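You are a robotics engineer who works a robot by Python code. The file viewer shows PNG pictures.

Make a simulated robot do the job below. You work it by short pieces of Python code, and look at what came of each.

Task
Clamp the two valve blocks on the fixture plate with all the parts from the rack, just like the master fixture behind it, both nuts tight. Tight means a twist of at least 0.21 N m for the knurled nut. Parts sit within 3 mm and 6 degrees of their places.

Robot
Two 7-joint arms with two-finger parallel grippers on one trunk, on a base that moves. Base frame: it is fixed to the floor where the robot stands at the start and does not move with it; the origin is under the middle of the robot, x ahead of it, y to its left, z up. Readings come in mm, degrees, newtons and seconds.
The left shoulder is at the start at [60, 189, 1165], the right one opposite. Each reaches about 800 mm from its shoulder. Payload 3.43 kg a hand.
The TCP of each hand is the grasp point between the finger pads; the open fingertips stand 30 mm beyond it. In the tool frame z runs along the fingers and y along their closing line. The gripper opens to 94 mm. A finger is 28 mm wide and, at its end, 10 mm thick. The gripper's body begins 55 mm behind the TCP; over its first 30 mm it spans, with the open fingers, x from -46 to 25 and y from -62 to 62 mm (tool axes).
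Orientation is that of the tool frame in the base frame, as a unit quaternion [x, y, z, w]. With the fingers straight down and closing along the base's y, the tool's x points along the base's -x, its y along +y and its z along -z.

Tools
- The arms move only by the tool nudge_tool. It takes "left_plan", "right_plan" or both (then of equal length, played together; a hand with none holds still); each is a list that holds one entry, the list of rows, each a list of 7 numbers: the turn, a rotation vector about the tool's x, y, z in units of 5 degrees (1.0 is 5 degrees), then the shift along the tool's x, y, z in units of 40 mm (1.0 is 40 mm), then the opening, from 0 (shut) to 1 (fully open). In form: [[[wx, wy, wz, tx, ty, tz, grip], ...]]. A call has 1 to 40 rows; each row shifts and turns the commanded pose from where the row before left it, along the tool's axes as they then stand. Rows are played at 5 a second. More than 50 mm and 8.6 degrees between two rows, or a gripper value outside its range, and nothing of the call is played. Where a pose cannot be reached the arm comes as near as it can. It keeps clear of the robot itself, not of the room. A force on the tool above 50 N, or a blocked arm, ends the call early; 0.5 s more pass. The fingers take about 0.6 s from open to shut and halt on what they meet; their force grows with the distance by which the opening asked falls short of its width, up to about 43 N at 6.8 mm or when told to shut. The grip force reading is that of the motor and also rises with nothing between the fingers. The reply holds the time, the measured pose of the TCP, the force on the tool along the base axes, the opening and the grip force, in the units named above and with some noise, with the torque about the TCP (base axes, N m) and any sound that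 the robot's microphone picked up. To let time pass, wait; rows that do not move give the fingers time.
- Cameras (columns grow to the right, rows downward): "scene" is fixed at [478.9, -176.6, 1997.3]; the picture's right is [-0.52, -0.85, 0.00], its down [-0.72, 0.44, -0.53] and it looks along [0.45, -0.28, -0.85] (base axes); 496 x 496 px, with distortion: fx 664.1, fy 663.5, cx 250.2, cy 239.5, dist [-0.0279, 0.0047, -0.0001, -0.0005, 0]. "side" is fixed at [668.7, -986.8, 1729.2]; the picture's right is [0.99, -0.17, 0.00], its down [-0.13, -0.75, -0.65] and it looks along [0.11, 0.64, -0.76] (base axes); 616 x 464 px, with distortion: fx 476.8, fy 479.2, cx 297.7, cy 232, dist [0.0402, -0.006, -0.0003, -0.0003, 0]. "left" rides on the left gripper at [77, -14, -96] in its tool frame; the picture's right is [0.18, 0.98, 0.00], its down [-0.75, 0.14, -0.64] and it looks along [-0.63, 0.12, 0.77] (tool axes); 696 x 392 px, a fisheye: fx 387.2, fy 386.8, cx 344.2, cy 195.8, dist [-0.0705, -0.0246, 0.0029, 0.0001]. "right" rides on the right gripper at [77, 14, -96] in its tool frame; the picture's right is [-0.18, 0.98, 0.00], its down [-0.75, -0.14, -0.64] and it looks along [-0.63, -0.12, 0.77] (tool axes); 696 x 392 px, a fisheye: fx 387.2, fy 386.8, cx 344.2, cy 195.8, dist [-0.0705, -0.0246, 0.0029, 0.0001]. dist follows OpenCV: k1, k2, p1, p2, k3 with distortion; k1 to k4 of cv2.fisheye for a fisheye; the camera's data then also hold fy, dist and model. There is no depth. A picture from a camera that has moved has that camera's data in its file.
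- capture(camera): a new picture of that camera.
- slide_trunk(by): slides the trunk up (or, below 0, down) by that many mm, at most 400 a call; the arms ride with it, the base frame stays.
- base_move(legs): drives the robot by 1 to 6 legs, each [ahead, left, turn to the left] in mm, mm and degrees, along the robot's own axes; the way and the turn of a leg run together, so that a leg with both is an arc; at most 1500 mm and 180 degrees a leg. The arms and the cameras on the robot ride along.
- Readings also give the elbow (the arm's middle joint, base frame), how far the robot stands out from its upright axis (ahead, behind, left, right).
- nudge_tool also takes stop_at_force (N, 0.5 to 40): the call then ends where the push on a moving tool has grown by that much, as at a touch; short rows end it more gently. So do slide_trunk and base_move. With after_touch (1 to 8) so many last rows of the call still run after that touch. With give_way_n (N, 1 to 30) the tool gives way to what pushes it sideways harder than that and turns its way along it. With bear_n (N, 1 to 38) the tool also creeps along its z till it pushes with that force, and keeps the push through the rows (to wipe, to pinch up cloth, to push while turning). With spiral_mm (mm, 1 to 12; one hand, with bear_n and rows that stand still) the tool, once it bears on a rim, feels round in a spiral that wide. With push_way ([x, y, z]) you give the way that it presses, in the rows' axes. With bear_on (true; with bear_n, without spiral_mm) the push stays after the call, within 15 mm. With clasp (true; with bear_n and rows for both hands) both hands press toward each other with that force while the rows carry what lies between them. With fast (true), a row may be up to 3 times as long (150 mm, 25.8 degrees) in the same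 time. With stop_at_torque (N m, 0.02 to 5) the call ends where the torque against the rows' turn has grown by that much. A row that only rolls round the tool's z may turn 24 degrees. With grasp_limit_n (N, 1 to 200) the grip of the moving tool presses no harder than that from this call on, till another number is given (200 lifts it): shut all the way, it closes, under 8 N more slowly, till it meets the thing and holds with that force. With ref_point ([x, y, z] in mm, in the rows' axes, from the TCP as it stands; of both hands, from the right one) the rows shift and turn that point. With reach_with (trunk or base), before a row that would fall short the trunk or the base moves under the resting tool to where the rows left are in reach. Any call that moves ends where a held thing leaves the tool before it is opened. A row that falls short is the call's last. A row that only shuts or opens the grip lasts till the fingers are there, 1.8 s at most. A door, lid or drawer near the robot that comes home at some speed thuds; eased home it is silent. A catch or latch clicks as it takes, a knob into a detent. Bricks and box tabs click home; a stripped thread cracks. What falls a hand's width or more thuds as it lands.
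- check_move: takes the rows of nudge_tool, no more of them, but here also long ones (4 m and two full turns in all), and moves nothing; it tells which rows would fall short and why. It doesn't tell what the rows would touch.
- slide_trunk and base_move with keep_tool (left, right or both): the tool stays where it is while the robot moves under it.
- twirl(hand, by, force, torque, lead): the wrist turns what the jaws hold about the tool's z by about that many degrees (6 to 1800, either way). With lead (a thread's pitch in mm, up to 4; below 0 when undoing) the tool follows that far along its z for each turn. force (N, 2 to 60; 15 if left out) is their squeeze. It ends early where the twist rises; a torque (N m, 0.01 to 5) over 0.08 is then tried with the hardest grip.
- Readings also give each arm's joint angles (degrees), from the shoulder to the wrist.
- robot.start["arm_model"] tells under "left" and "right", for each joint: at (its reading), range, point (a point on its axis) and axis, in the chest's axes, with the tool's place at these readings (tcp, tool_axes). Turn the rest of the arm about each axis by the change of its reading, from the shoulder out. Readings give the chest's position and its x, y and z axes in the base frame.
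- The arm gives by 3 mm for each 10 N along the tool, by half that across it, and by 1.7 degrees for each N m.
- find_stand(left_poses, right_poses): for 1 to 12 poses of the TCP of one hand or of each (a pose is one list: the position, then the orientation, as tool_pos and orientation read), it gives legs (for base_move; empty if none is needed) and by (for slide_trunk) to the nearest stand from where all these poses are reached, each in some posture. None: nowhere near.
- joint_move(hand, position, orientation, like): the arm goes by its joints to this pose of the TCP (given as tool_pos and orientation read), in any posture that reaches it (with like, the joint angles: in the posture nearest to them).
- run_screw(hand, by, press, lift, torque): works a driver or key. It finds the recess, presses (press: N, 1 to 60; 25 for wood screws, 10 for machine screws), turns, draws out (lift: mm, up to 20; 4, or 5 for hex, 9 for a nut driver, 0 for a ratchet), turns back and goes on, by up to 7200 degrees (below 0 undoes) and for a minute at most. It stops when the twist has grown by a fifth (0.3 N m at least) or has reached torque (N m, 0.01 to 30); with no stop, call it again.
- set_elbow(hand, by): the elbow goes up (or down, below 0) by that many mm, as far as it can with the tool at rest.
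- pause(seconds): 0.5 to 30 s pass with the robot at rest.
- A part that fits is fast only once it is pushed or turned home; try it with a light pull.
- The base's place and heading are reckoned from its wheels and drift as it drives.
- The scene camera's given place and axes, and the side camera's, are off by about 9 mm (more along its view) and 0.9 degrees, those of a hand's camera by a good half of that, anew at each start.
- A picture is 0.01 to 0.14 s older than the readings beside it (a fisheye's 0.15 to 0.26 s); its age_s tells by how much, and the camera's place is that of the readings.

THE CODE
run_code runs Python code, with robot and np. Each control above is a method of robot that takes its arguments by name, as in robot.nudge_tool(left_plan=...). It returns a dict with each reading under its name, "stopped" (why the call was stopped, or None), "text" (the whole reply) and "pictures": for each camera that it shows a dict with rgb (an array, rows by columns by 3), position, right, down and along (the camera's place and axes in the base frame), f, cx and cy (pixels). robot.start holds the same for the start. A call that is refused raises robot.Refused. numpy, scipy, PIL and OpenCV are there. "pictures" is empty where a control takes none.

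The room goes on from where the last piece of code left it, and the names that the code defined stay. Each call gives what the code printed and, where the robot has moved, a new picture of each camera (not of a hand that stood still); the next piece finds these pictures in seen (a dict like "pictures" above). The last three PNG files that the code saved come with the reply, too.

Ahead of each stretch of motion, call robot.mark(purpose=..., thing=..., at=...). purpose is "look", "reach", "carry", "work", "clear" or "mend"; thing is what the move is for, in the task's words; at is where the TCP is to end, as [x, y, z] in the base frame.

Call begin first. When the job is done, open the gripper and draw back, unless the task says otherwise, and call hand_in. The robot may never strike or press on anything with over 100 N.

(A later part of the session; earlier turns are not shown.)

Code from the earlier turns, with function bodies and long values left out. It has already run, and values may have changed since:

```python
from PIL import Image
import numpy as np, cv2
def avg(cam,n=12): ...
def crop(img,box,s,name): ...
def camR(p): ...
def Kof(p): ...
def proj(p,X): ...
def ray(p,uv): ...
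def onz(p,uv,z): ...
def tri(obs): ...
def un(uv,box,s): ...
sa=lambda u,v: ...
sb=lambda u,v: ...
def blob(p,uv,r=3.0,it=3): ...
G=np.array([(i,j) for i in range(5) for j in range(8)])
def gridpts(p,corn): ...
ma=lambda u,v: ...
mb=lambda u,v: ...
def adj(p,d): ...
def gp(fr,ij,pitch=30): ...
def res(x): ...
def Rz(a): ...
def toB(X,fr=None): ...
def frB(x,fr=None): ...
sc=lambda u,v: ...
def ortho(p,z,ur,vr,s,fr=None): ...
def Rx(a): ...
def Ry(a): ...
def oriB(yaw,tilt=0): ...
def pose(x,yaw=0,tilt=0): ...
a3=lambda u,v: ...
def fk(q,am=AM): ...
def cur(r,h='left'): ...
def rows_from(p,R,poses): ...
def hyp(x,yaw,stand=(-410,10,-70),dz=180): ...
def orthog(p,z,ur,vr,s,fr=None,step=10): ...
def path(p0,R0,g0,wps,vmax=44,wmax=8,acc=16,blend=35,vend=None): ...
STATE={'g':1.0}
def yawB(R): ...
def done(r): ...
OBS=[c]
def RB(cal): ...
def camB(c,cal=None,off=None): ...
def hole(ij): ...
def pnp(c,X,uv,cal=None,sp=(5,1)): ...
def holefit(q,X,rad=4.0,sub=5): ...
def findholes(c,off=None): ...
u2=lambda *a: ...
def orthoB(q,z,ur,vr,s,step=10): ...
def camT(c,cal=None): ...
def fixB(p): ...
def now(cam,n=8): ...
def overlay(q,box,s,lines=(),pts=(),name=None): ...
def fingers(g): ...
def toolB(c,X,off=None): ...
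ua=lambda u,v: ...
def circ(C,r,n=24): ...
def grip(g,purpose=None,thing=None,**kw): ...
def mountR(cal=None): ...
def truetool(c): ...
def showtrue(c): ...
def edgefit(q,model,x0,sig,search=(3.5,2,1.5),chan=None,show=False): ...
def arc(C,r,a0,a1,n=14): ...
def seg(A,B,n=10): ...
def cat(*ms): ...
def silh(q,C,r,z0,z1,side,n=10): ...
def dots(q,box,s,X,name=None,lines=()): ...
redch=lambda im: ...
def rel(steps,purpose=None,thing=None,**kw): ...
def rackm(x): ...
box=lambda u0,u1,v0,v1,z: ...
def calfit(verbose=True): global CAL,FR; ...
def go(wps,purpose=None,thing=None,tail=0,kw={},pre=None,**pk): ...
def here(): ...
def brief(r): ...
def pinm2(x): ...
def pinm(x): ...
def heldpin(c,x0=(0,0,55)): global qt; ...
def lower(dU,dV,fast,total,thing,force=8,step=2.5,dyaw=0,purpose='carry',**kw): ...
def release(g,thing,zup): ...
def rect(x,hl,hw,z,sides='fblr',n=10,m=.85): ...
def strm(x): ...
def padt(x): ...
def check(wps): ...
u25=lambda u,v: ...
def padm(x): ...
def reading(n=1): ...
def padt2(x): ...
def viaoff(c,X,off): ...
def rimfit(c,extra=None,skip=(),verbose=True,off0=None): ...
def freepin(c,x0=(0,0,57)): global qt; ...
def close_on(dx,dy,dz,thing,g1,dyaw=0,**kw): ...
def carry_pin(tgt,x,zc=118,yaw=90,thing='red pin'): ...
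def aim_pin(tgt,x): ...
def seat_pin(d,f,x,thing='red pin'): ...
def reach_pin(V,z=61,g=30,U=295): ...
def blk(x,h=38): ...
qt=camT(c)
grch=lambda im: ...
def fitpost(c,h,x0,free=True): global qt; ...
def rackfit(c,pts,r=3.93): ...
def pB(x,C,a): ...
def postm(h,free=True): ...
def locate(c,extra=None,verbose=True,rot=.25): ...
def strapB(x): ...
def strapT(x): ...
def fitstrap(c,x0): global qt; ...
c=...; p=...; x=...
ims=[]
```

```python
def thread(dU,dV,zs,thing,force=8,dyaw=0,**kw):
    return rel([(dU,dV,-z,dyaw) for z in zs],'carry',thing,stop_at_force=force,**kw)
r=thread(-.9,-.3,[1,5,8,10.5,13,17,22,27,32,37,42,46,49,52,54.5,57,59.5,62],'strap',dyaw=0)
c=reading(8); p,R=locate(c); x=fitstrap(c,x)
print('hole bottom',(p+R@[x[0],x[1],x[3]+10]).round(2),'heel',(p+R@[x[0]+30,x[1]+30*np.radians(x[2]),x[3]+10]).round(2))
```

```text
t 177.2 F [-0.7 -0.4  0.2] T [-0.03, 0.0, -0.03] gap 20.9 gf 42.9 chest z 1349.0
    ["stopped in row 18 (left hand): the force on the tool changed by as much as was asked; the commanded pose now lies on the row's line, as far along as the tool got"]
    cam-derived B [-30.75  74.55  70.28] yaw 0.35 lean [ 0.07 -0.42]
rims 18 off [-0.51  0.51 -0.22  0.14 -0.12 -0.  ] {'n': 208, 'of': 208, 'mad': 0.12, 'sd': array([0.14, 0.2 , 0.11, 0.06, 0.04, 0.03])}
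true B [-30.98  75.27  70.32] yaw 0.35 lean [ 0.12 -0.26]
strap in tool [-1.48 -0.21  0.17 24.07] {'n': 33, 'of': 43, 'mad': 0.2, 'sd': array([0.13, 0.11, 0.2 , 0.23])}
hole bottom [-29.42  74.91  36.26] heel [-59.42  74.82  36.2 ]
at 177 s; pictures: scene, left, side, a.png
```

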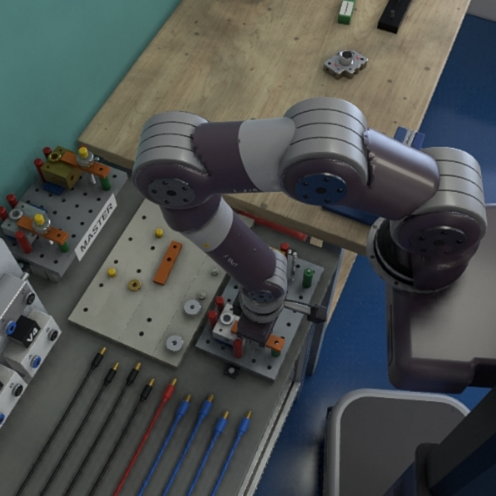

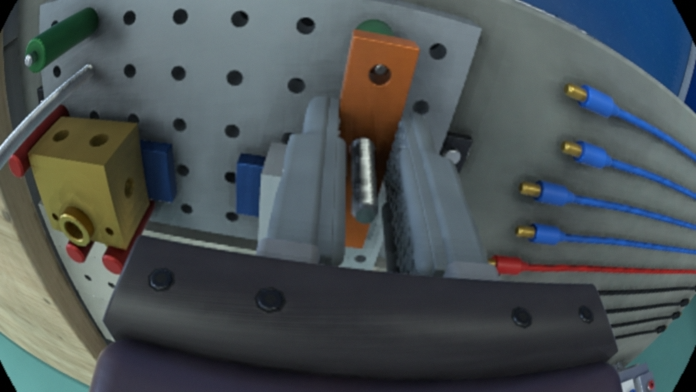

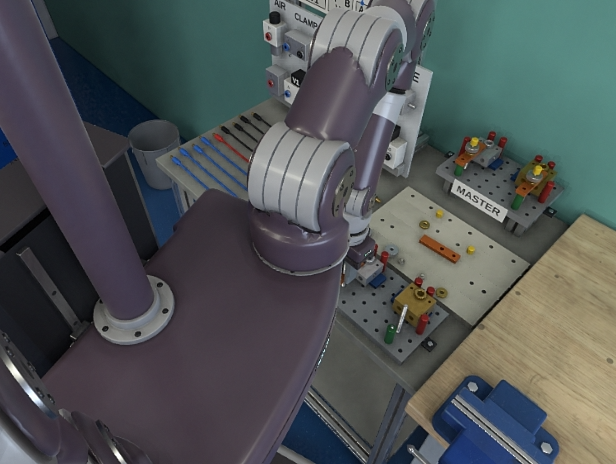

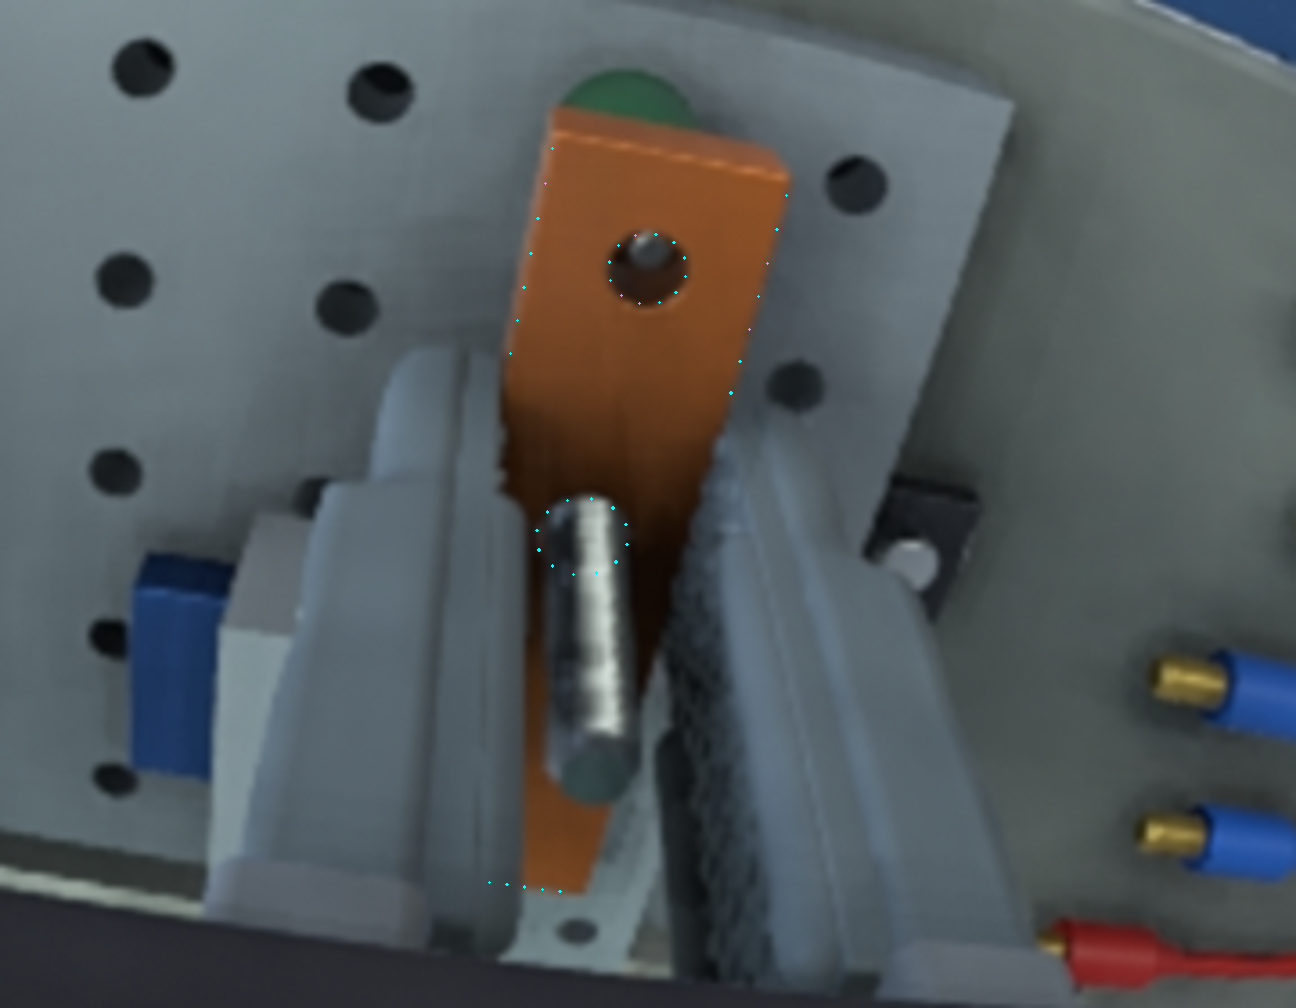

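```python
p,y=release(32,'strap',126)
for mid in [([110,25,122],25,32),([140,10,115],15,32),([80,35,125],40,32)]:
    wp=[([p[0],p[1],130],0,32),mid,([200,-15,92],96,33),([200,-15,55],96,33)]
    if check(wp):
        r=go(wp,'reach','strap',blend=22,tail=2); print(r['left_joint angles'])
        c=reading(8); p,R=locate(c); h=(np.array([200.7,-13.6,7.8])-p)@R; x=fitstrap(c,[h[0],h[1],0,h[2]])
        break
```

```text
t 177.8 F [ 0.4 -0.4  0.6] T [-0.01, -0.01, -0.02] gap 31.6 gf 0.0 chest z 1349.1
    cam-derived B [-30.62  74.13  70.63] yaw -0.10 lean [ 0.18 -0.39]
18 every row is in reach
t 179.9 F [ 0.2 -0.8  0. ] T [0.01, 0.03, 0.02] gap 31.6 gf 0.1 chest z 1351.3
    ["left hand out of reach, approached as far as the arm can: row 8 (row 8: the arm can't take that pose from this posture; short by 12.0 mm and 8.0 degrees)"]
    cam-derived B [118.48  21.23 117.85] yaw 32.99 lean [0.32 0.04]
[72.5, 63.0, 1.6, 115.2, 13.9, -0.2, 17.5]
rims 8 off [ 1.03  1.7   0.98 -0.11  0.36 -0.03] {'n': 96, 'of': 96, 'mad': 0.29, 'sd': array([0.46, 0.75, 0.45, 0.12, 0.12, 0.08])}
true B [119.08  22.67 118.27] yaw 32.96 lean [-0.11 -0.05]
strap in tool [-54.45 -77.11  -4.53 119.16] {'n': 16, 'of': 43, 'mad': 0.22, 'sd': array([1.08, 0.48, 0.82, 1.73])}
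at 180 s; pictures: scene, left, side, a.png
```

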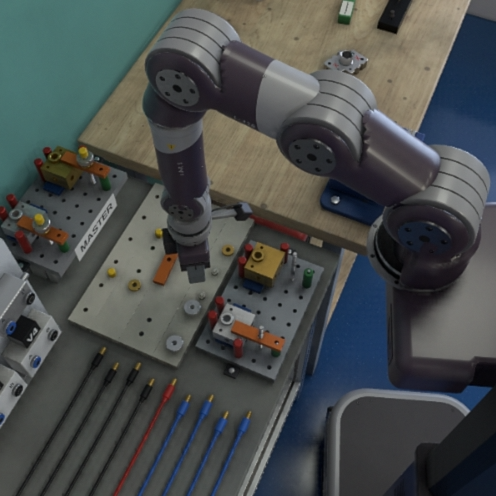

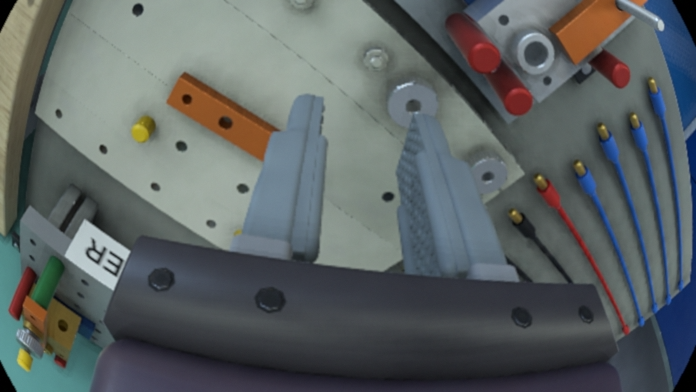

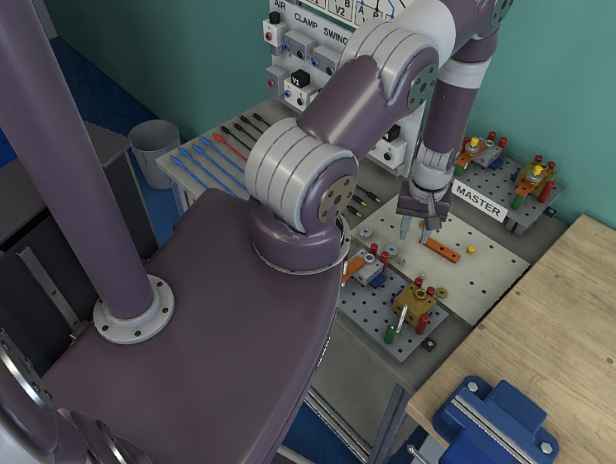

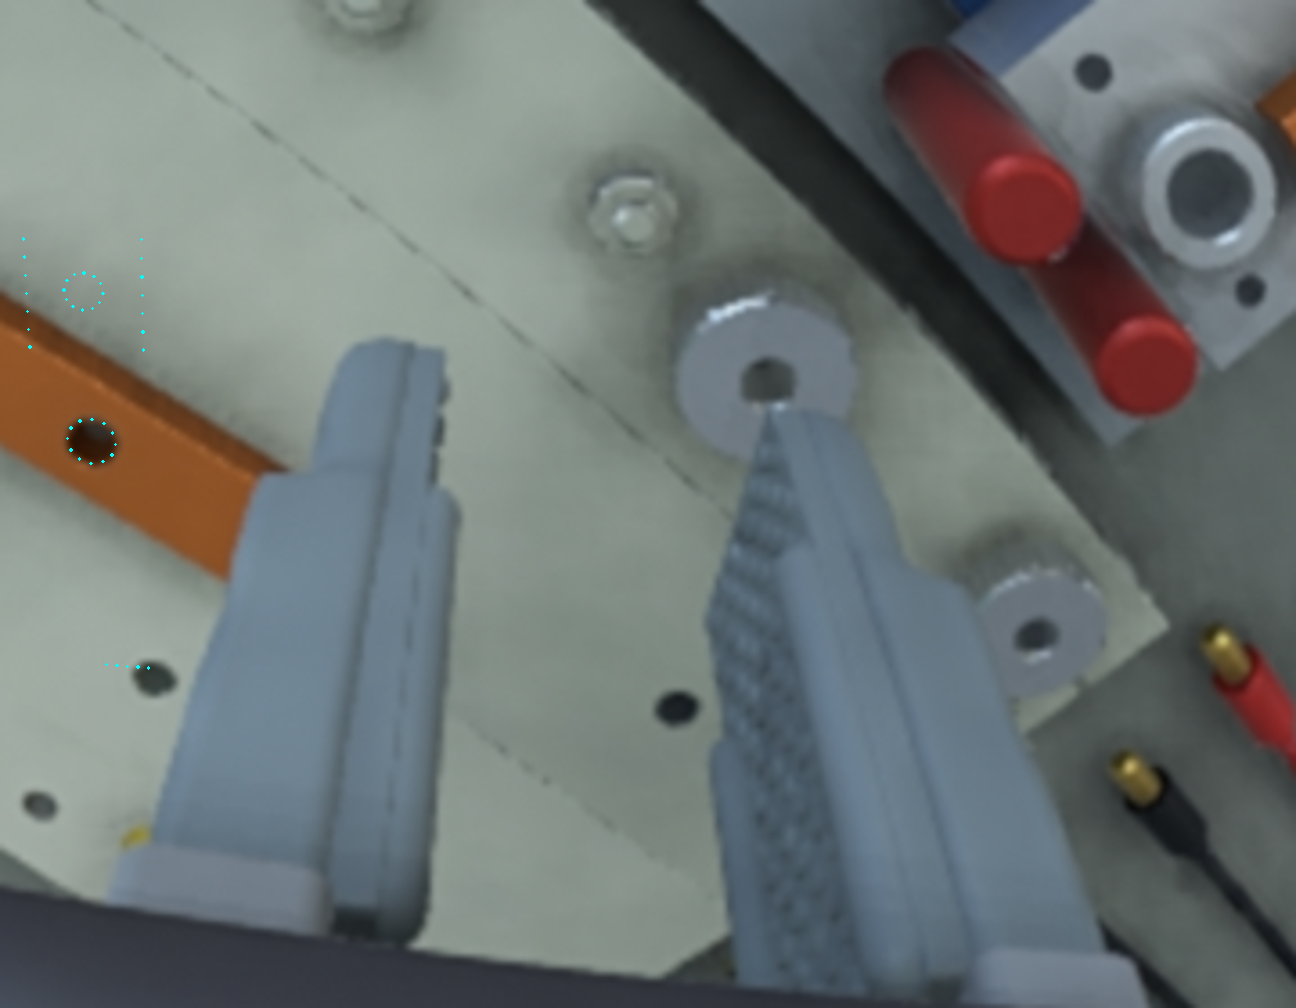

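```python
def plan(wps,tail=0,**pk):
    c=reading(); W=[(frB(x),oriB(y) if np.isscalar(y) else y,g/94.) for x,y,g in wps]
    ps=path(c['p'],c['R'],STATE['g'],W,**pk); ps+=[ps[-1]]*tail
    return rows_from(c['p'],c['R'],ps),W
def go(wps,purpose,thing,tail=2,kw={},alts=(),**pk):
    """plays the first of the candidate paths whose exact rows are all in reach"""
    for cand in (wps,)+tuple(alts):
        for dv in (0,-3,-6):
            k=dict(pk); k['vmax']=k.get('vmax',44)+dv
            rows,W=plan(cand,tail,**k); t=robot.check_move(left_plan=[rows])['text']
            if t.startswith('every'):
                robot.mark(purpose=purpose,thing=thing,at=[float(v) for v in W[-1][0]])
                r=robot.nudge_tool(left_plan=[rows],**kw); STATE['g']=W[-1][2]; done(r); print('    q',r['left_joint angles'],'rows',len(rows))
                assert 'out of reach' not in r['text']
                return r
            print('   x',t[:110])
    raise RuntimeError('no path')
end=[([200,-15,92],96,33),([200,-15,55],96,33)]
r=go([([160,4,110],45,32)]+end,'reach','strap',blend=22,alts=[[([170,0,108],35,32)]+end])
c=reading(8); p,R=locate(c); h=(np.array([200.7,-13.6,7.8])-p)@R; x=fitstrap(c,[h[0],h[1],0,h[2]])
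```

```text
t 183.0 F [-0.4 -0.   0. ] T [0.03, -0.02, 0.03] gap 31.6 gf 0.1 chest z 1351.3
    cam-derived B [199.77 -16.28  54.52] yaw 95.97 lean [-0.05 -0.  ]
    q [67.3, 81.8, -6.7, 90.7, 0.3, 14.1, 99.2] rows 15
rims 15 off [ 1.15  2.16  0.45 -0.   -0.04 -0.02] {'n': 163, 'of': 174, 'mad': 0.26, 'sd': array([0.2 , 0.22, 0.12, 0.06, 0.04, 0.03])}
true B [201.07 -14.13  54.71] yaw 95.95 lean [-0.08  0.02]
strap in tool [-0.88  0.83  0.64 47.32] {'n': 43, 'of': 43, 'mad': 0.16, 'sd': array([0.12, 0.08, 0.15, 0.23])}
at 183 s; pictures: scene, left, side, a.png
```

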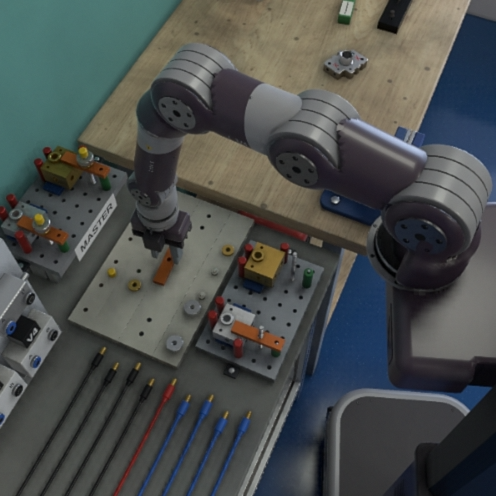

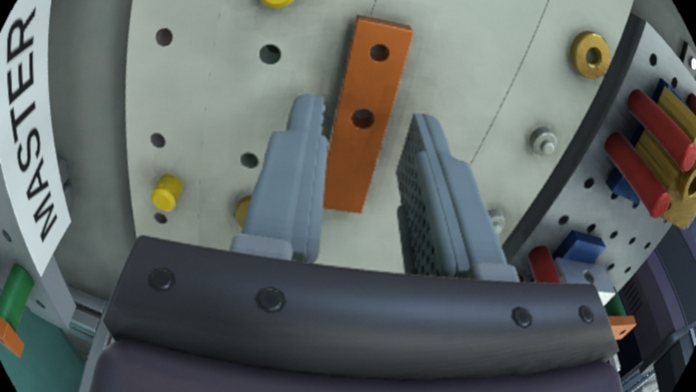

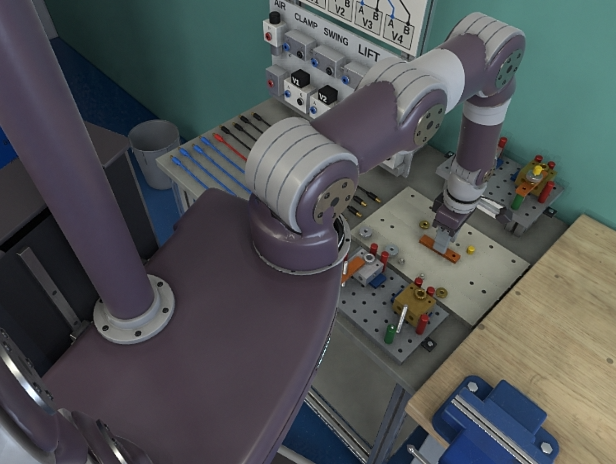

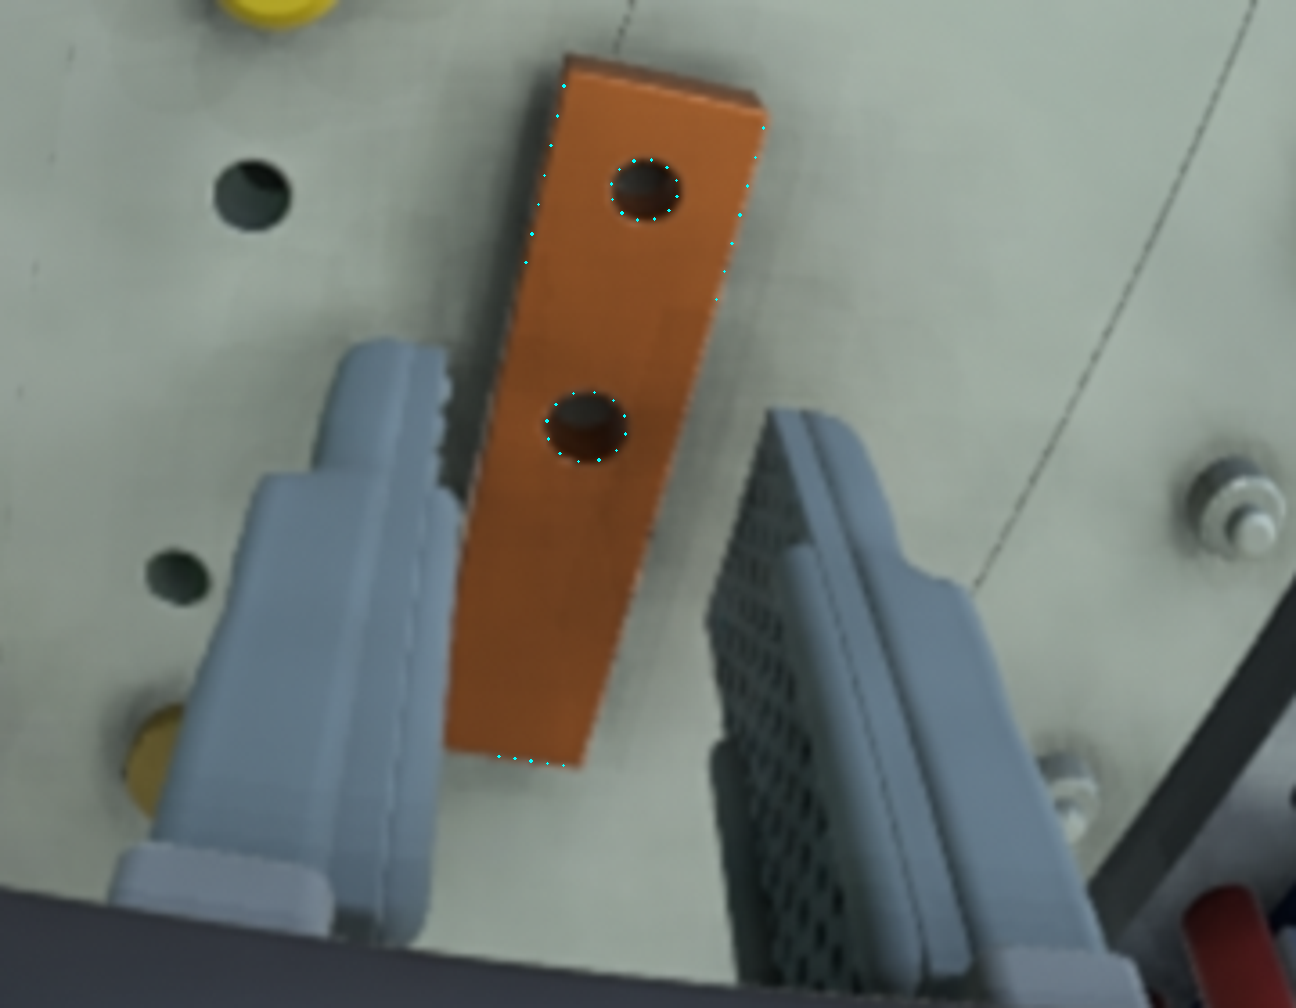

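```python
r=lower(-.8,.2,19,24,'strap',force=6,dyaw=-.5,purpose='reach')
r=grip(0)
c=reading(8); x=fitstrap(c,[-.8,0,0,23.3]); xr=x.copy(); p,y=here()
assert 20<r['left_finger_gap']<22
end=[([-30-x[0]*-1*0-.8,-75,150],0,0),([-30.8,-75,139],0,0)]
r=go([([p[0],p[1],70],y,0),([140,-32,138],15,0)]+end,'carry','strap',blend=28,alts=[[([p[0],p[1],70],y,0),([165,-25,138],5,0)]+end])
c=reading(8); p,R=locate(c); x=fitstrap(c,x)
print('hole bottom',(p+R@[x[0],x[1],x[3]+10]).round(2),(p+R@[xr[0],xr[1],xr[3]+10]).round(2),'heel',(p+R@[x[0]+30,x[1]+30*np.radians(x[2]),x[3]+10]).round(2))
overlay(camB(c,None,c.get('off')),(100,0,620,280),2.6,[circ(hole(g),4) for g in G]+[circ((-30,75,84),4),circ((-60,-75,48),9)],name='b.png')
```

```text
t 184.7 F [ 0.8 -0.8  0.2] T [0.01, -0.02, 0.0] gap 31.6 gf 0.0 chest z 1351.3
    cam-derived B [201.19 -16.95  31.1 ] yaw 95.53 lean [-0.21  0.09]
t 185.3 F [ 0.9 -0.5 -0.2] T [-0.05, -0.02, 0.0] gap 21.0 gf 43.2 chest z 1351.3
    cam-derived B [199.41 -15.79  30.4 ] yaw 95.49 lean [0.18 0.21]
strap in tool [-0.77  0.13  0.02 23.37] {'n': 40, 'of': 43, 'mad': 0.24, 'sd': array([0.12, 0.1 , 0.19, 0.22])}
t 190.3 F [-0.7 -0.1 -1. ] T [-0.01, -0.04, -0.01] gap 20.9 gf 42.7 chest z 1345.2
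    cam-derived B [-31.01 -72.91 141.07] yaw -0.09 lean [0.04 0.06]
    q [46.7, 51.2, 16.3, 136.3, 0.0, -23.8, 24.0] rows 21
rims 11 off [ 0.43  0.06  0.01 -0.01  0.02  0.02] {'n': 129, 'of': 129, 'mad': 0.1, 'sd': array([0.59, 0.64, 0.4 , 0.15, 0.14, 0.05])}
true B [-30.45 -72.9  141.06] yaw -0.07 lean [-0.04  0.07]
strap in tool [-0.55 -0.66  1.   23.11] {'n': 31, 'of': 43, 'mad': 0.32, 'sd': array([0.14, 0.15, 0.27, 0.27])}
hole bottom [-29.92 -73.52 107.95] [-29.7  -72.74 107.69] heel [-59.92 -72.96 107.98]
at 190 s; pictures: scene, left, side, a.png, b.png
```

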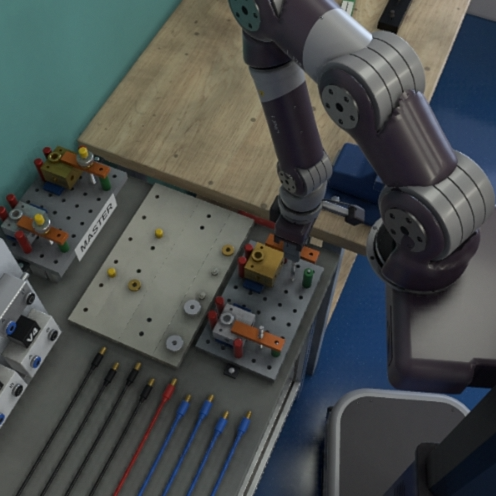

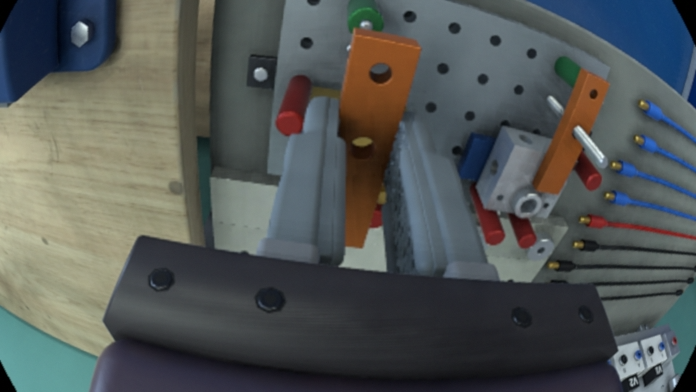

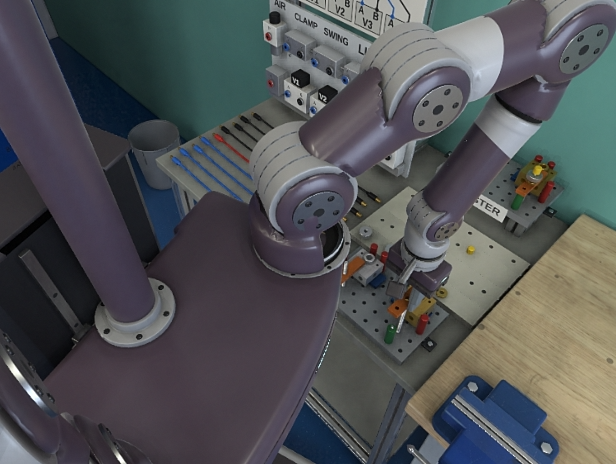

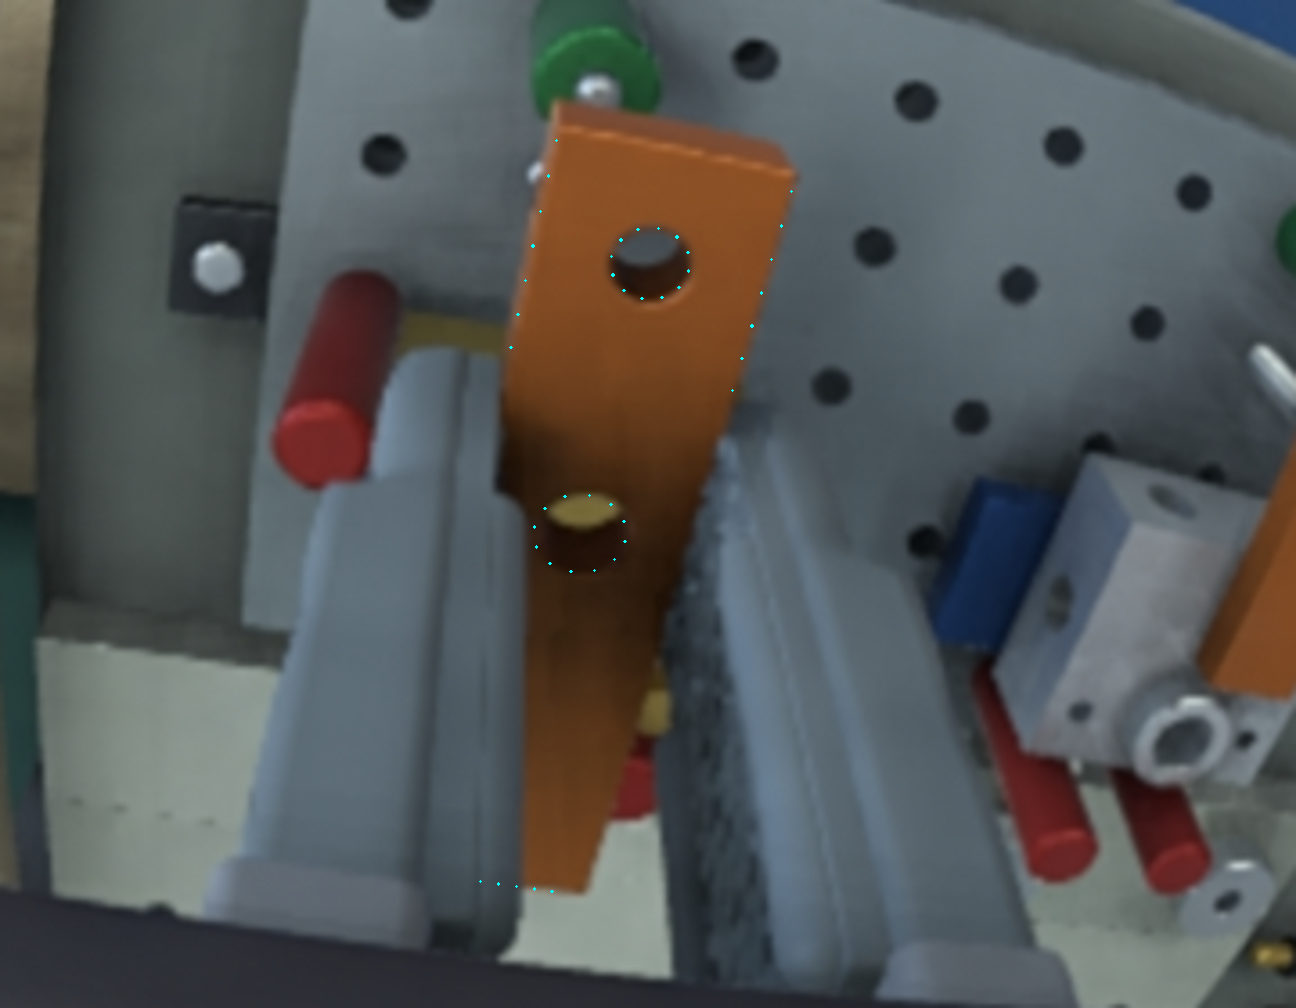

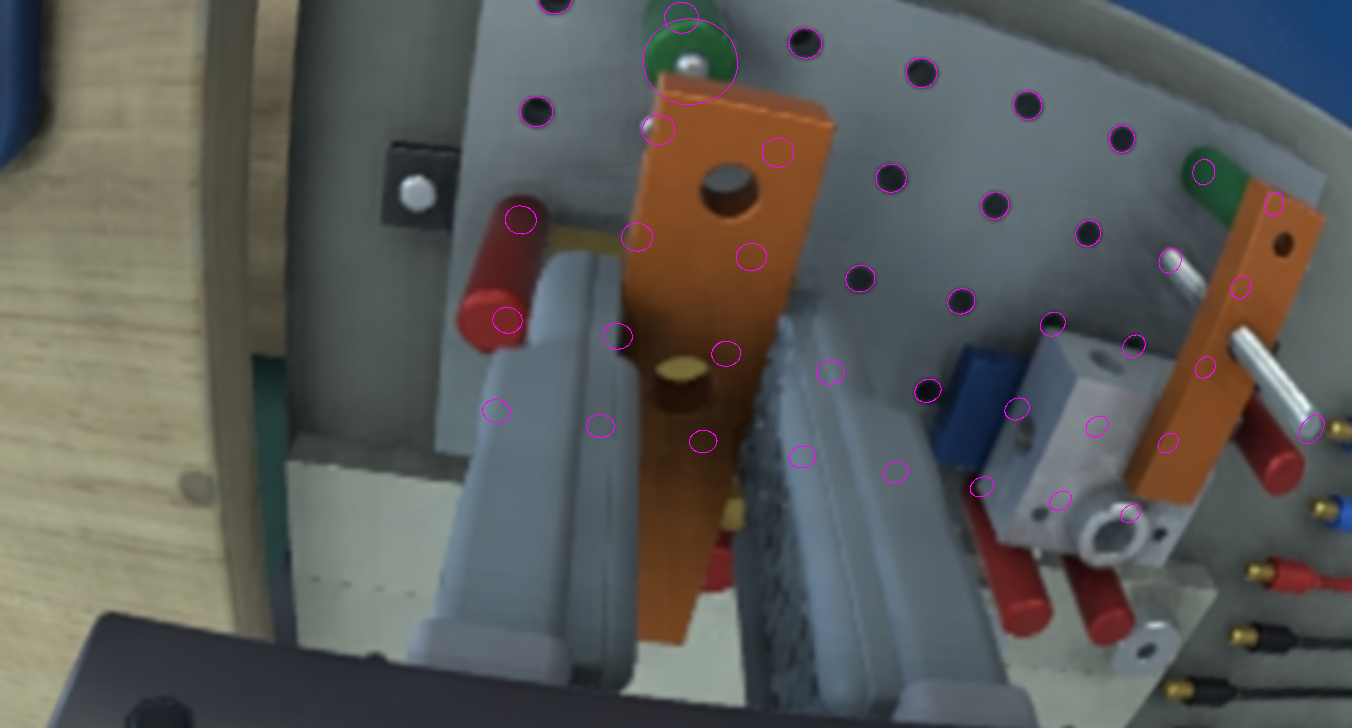

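```python
r=thread(-.3,-2.1,[2,6,9.5,12,14.5,18,23,28,33,38,43,48,52,55,57.5,60,62.5,65],'strap')
c=reading(8); p,R=locate(c); x=fitstrap(c,xr)
print('hole bottom',(p+R@[xr[0],xr[1],xr[3]+10]).round(2),'heel',(p+R@[x[0]+30,x[1]+30*np.radians(x[2]),x[3]+10]).round(2))
```

```text
t 194.4 F [-0.3  0.4  0.1] T [0.03, 0.01, 0.03] gap 20.9 gf 43.4 chest z 1345.1
    ["stopped in row 18 (left hand): the force on the tool changed by as much as was asked; the commanded pose now lies on the row's line, as far along as the tool got"]
    cam-derived B [-30.2  -75.    81.71] yaw -0.08 lean [0.13 0.15]
rims 13 off [ 0.04  0.14 -0.56 -0.13 -0.03 -0.01] {'n': 150, 'of': 150, 'mad': 0.11, 'sd': array([0.31, 0.35, 0.25, 0.1 , 0.1 , 0.04])}
true B [-30.01 -75.12  81.14] yaw -0.09 lean [0.09 0.04]
strap in tool [-0.13 -0.28  0.04 22.05] {'n': 34, 'of': 43, 'mad': 0.19, 'sd': array([0.16, 0.11, 0.18, 0.36])}
hole bottom [-29.18 -74.97  47.77] heel [-59.84 -75.31  49.05]
at 194 s; pictures: scene, left, side, a.png
```

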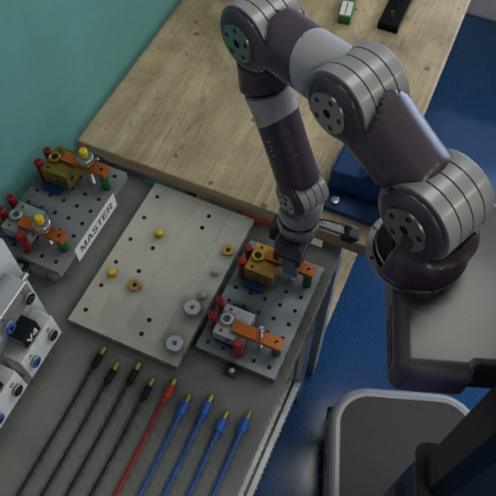

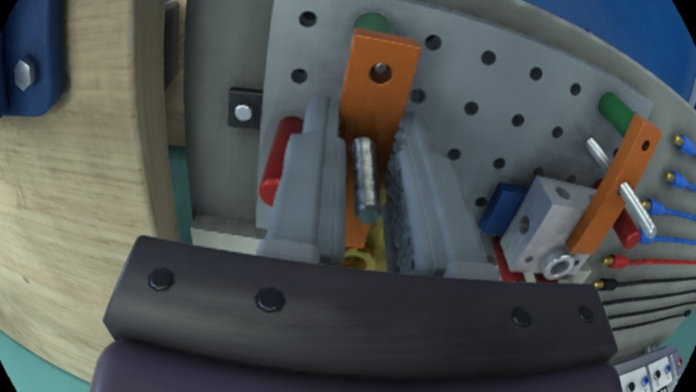

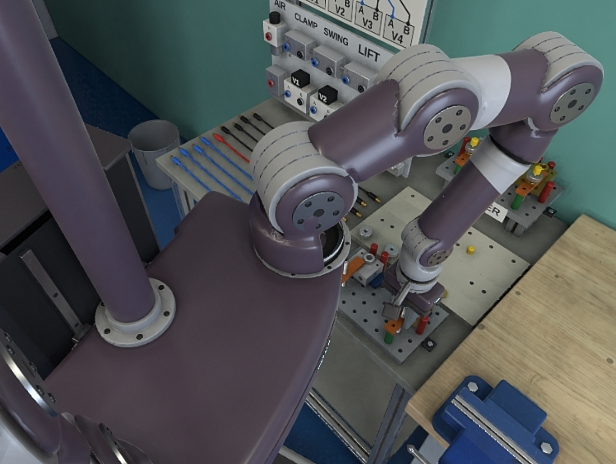

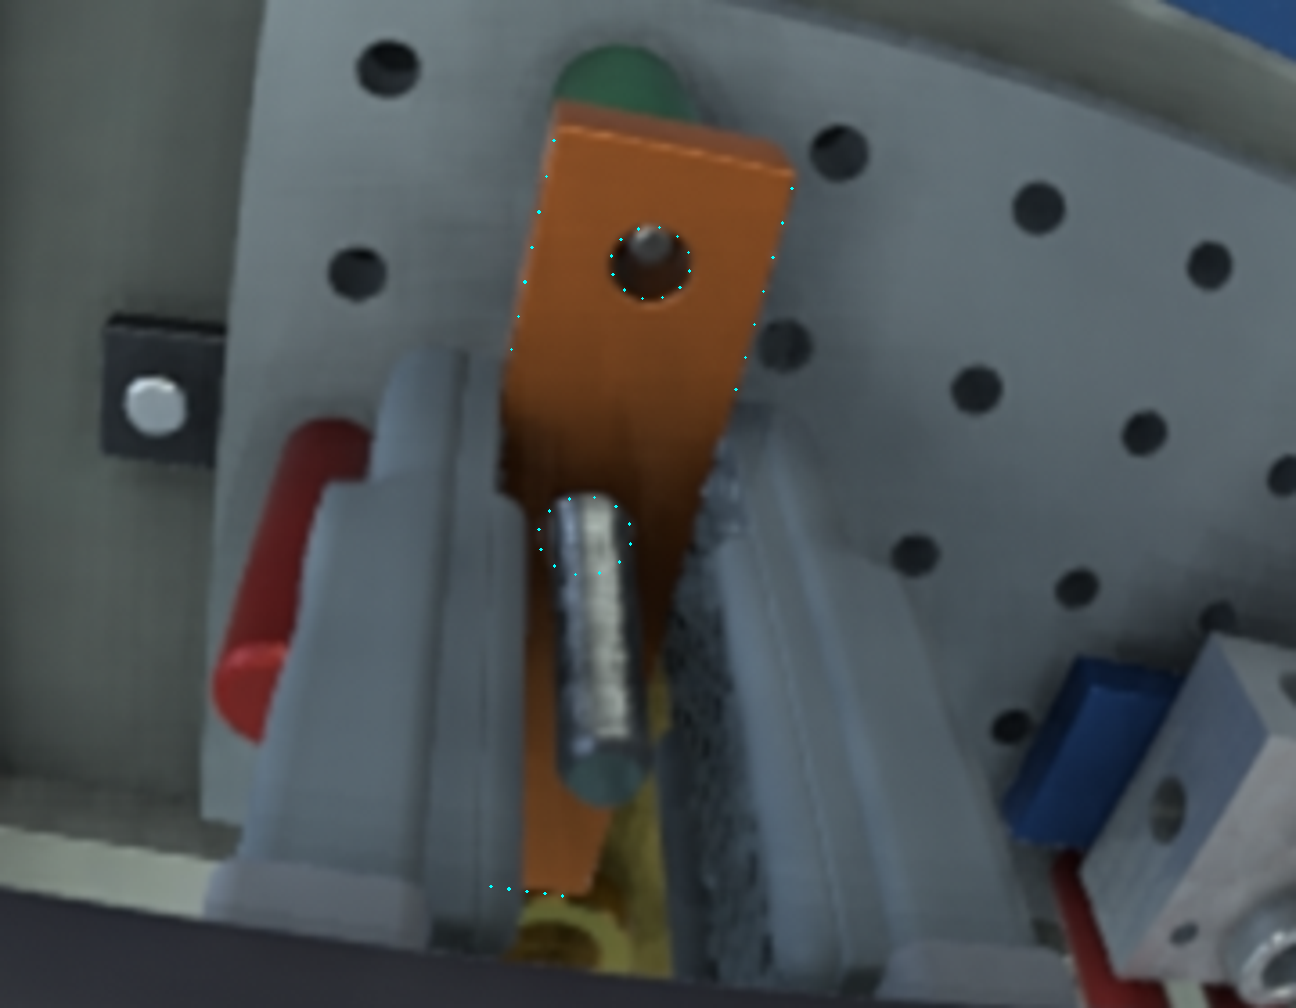

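```python
p,y=release(34,'strap',138)
r=go([([p[0],p[1],141],0,34),([92,-81,118],0,36),([107.6,-81.8,100],0,36),([107.6,-81.8,52],0,36)],'reach','washer',blend=20)
c=reading(8); p,R=locate(c); q=camB(c,None,c['off'])
yel=lambda im: 60*(np.log((im[...,0]+im[...,1])/2+8)-np.log(im[...,2]+8))
def washB(x): return cat(arc((x[0],x[1],x[2]),x[3],-95,95,16),arc((x[0],x[1],-1.7),x[3],120,240,12),arc((x[0],x[1],x[2]),x[4],130,230,8))
xs,inf=edgefit(q,washB,[107.6,-81.8,3.6,12,4.5],[2,2,.5,1,1],chan=yel); print(xs.round(2),inf,'in tool',((xs[:3]-p)@R).round(2))
dots(q,(280,40,460,190),7,washB(xs)[0],'a.png')
```

```text
t 195.3 F [-0.6  0.7  0.5] T [0.02, -0.02, 0.0] gap 34.0 gf 0.0 chest z 1345.2
    cam-derived B [-30.59 -74.65  81.22] yaw -0.08 lean [0.06 0.17]
t 198.7 F [ 0.6  0.1 -0.1] T [0.0, -0.02, -0.02] gap 36.4 gf 0.0 chest z 1345.2
    cam-derived B [108.64 -82.21  51.76] yaw -0.12 lean [-0.1  -0.42]
    q [55.2, 73.2, 3.1, 105.7, -13.0, -2.1, 28.6] rows 12
rims 5 off [-0.72  1.18 -0.55 -0.06 -0.21 -0.03] {'n': 57, 'of': 57, 'mad': 0.17, 'sd': array([0.51, 0.43, 0.3 , 0.08, 0.16, 0.07])}
true B [108.33 -81.18  51.29] yaw -0.15 lean [ 0.04 -0.46]
[107.63 -81.17   2.98  11.77   4.43] {'n': 36, 'of': 36, 'mad': 0.19, 'sd': array([0.14, 0.08, 0.47, 0.11, 0.11])} in tool [ 0.74  0.4  48.31]
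at 199 s; pictures: scene, left, side, a.png
```

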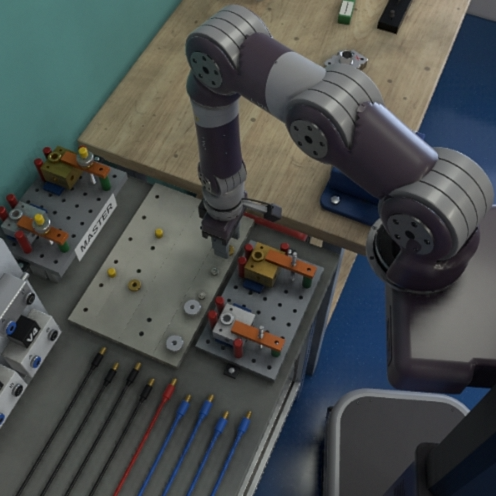

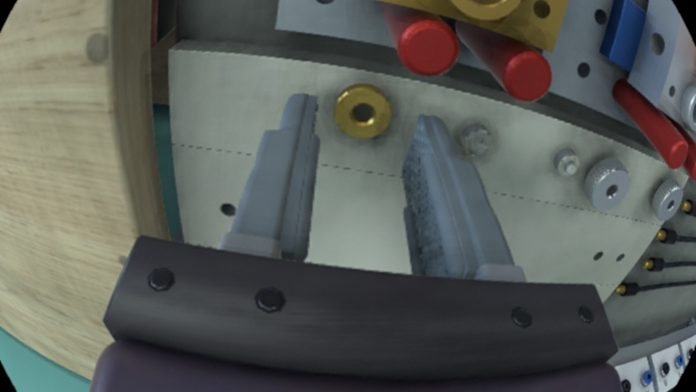

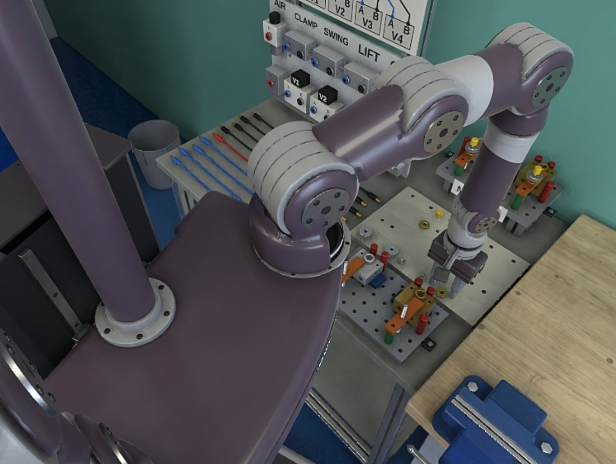

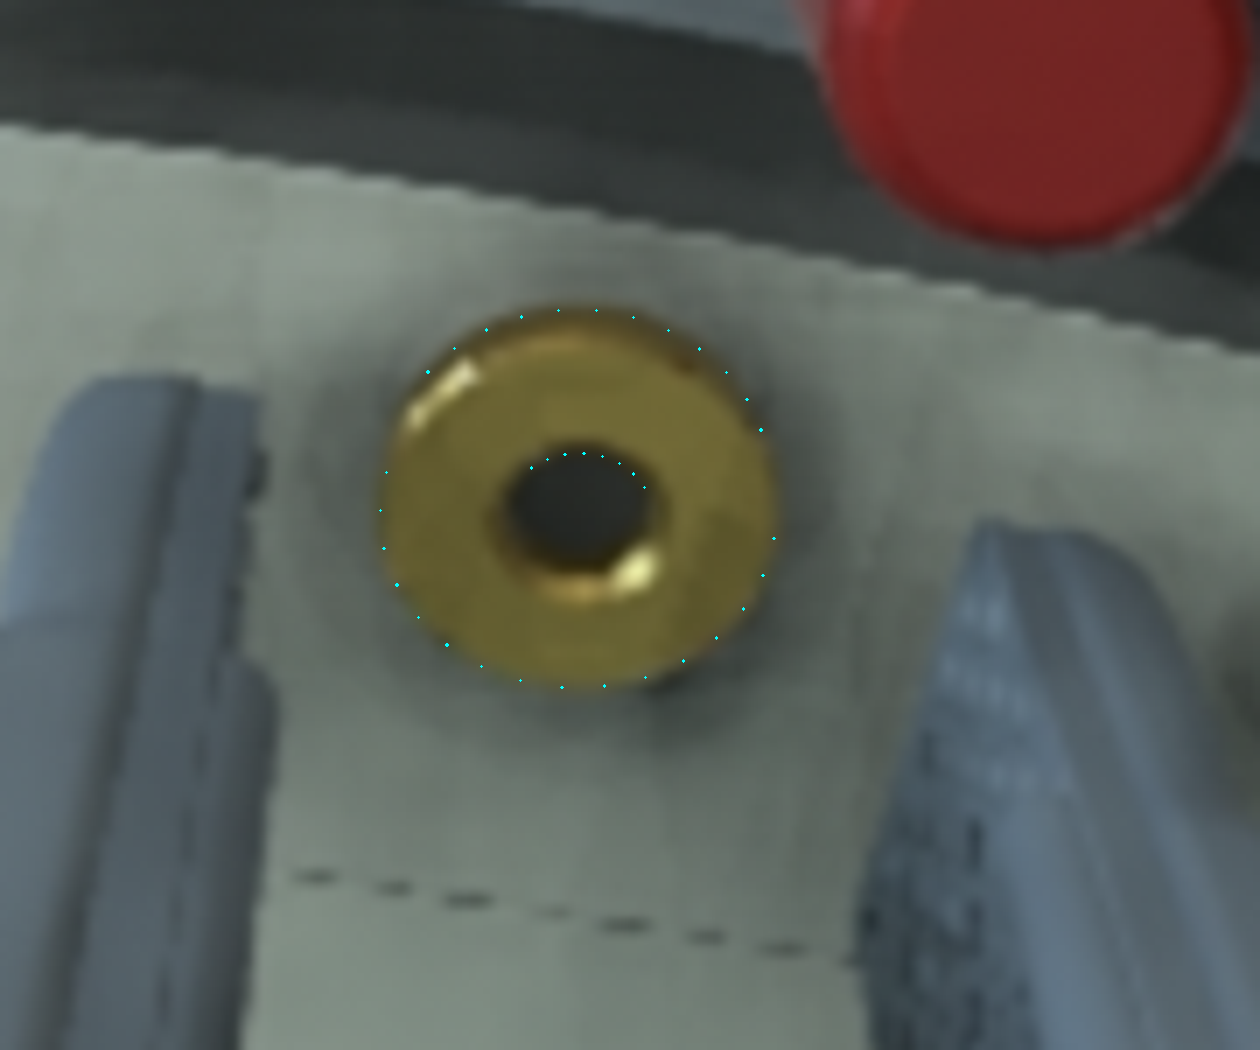

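```python
r=lower(-.7,0,17,22.5,'washer',force=5,step=2,purpose='reach')
r=grip(0)
def washT(x): return cat(arc((x[0],x[1],x[2]),11.8,125,205,9),arc((x[0],x[1],x[2]+4.7),11.8,-45,60,12),arc((x[0],x[1],x[2]),4.43,-60,60,8))
def fitwash(c,x0,sz=1.5):
    global qt
    qt=camT(c); x,inf=edgefit(qt,washT,x0,[3,1,sz],chan=yel,search=(5,2.5,1.5)); print('washer in tool',x.round(2),inf); dots(qt,(280,70,460,220),7,washT(x)[0],'a.png'); return x
c=reading(8); p,R=locate(c); x=fitwash(c,[0,0,p[2]-3])
```

```text
t 200.6 F [-0.2 -0.7  2.2] T [-0.01, -0.02, 0.04] gap 35.9 gf 0.1 chest z 1345.3
    cam-derived B [108.67 -83.45  30.32] yaw -0.07 lean [-0.05 -0.42]
t 201.2 F [-0.  -0.6  1.1] T [-0.03, -0.01, 0.0] gap 22.3 gf 43.4 chest z 1345.2
    cam-derived B [108.26 -83.17  30.31] yaw -0.03 lean [-0.14 -0.38]
rims 5 off [-1.25  1.24  0.21 -0.04 -0.01 -0.07] {'n': 55, 'of': 57, 'mad': 0.14, 'sd': array([0.42, 0.38, 0.24, 0.07, 0.13, 0.07])}
true B [107.09 -82.11  30.36] yaw -0.10 lean [-0.2 -0.4]
washer in tool [-0.42 -0.33 27.36] {'n': 24, 'of': 29, 'mad': 0.34, 'sd': array([0.28, 0.12, 0.5 ])}
at 201 s; pictures: scene, left, side, a.png
```

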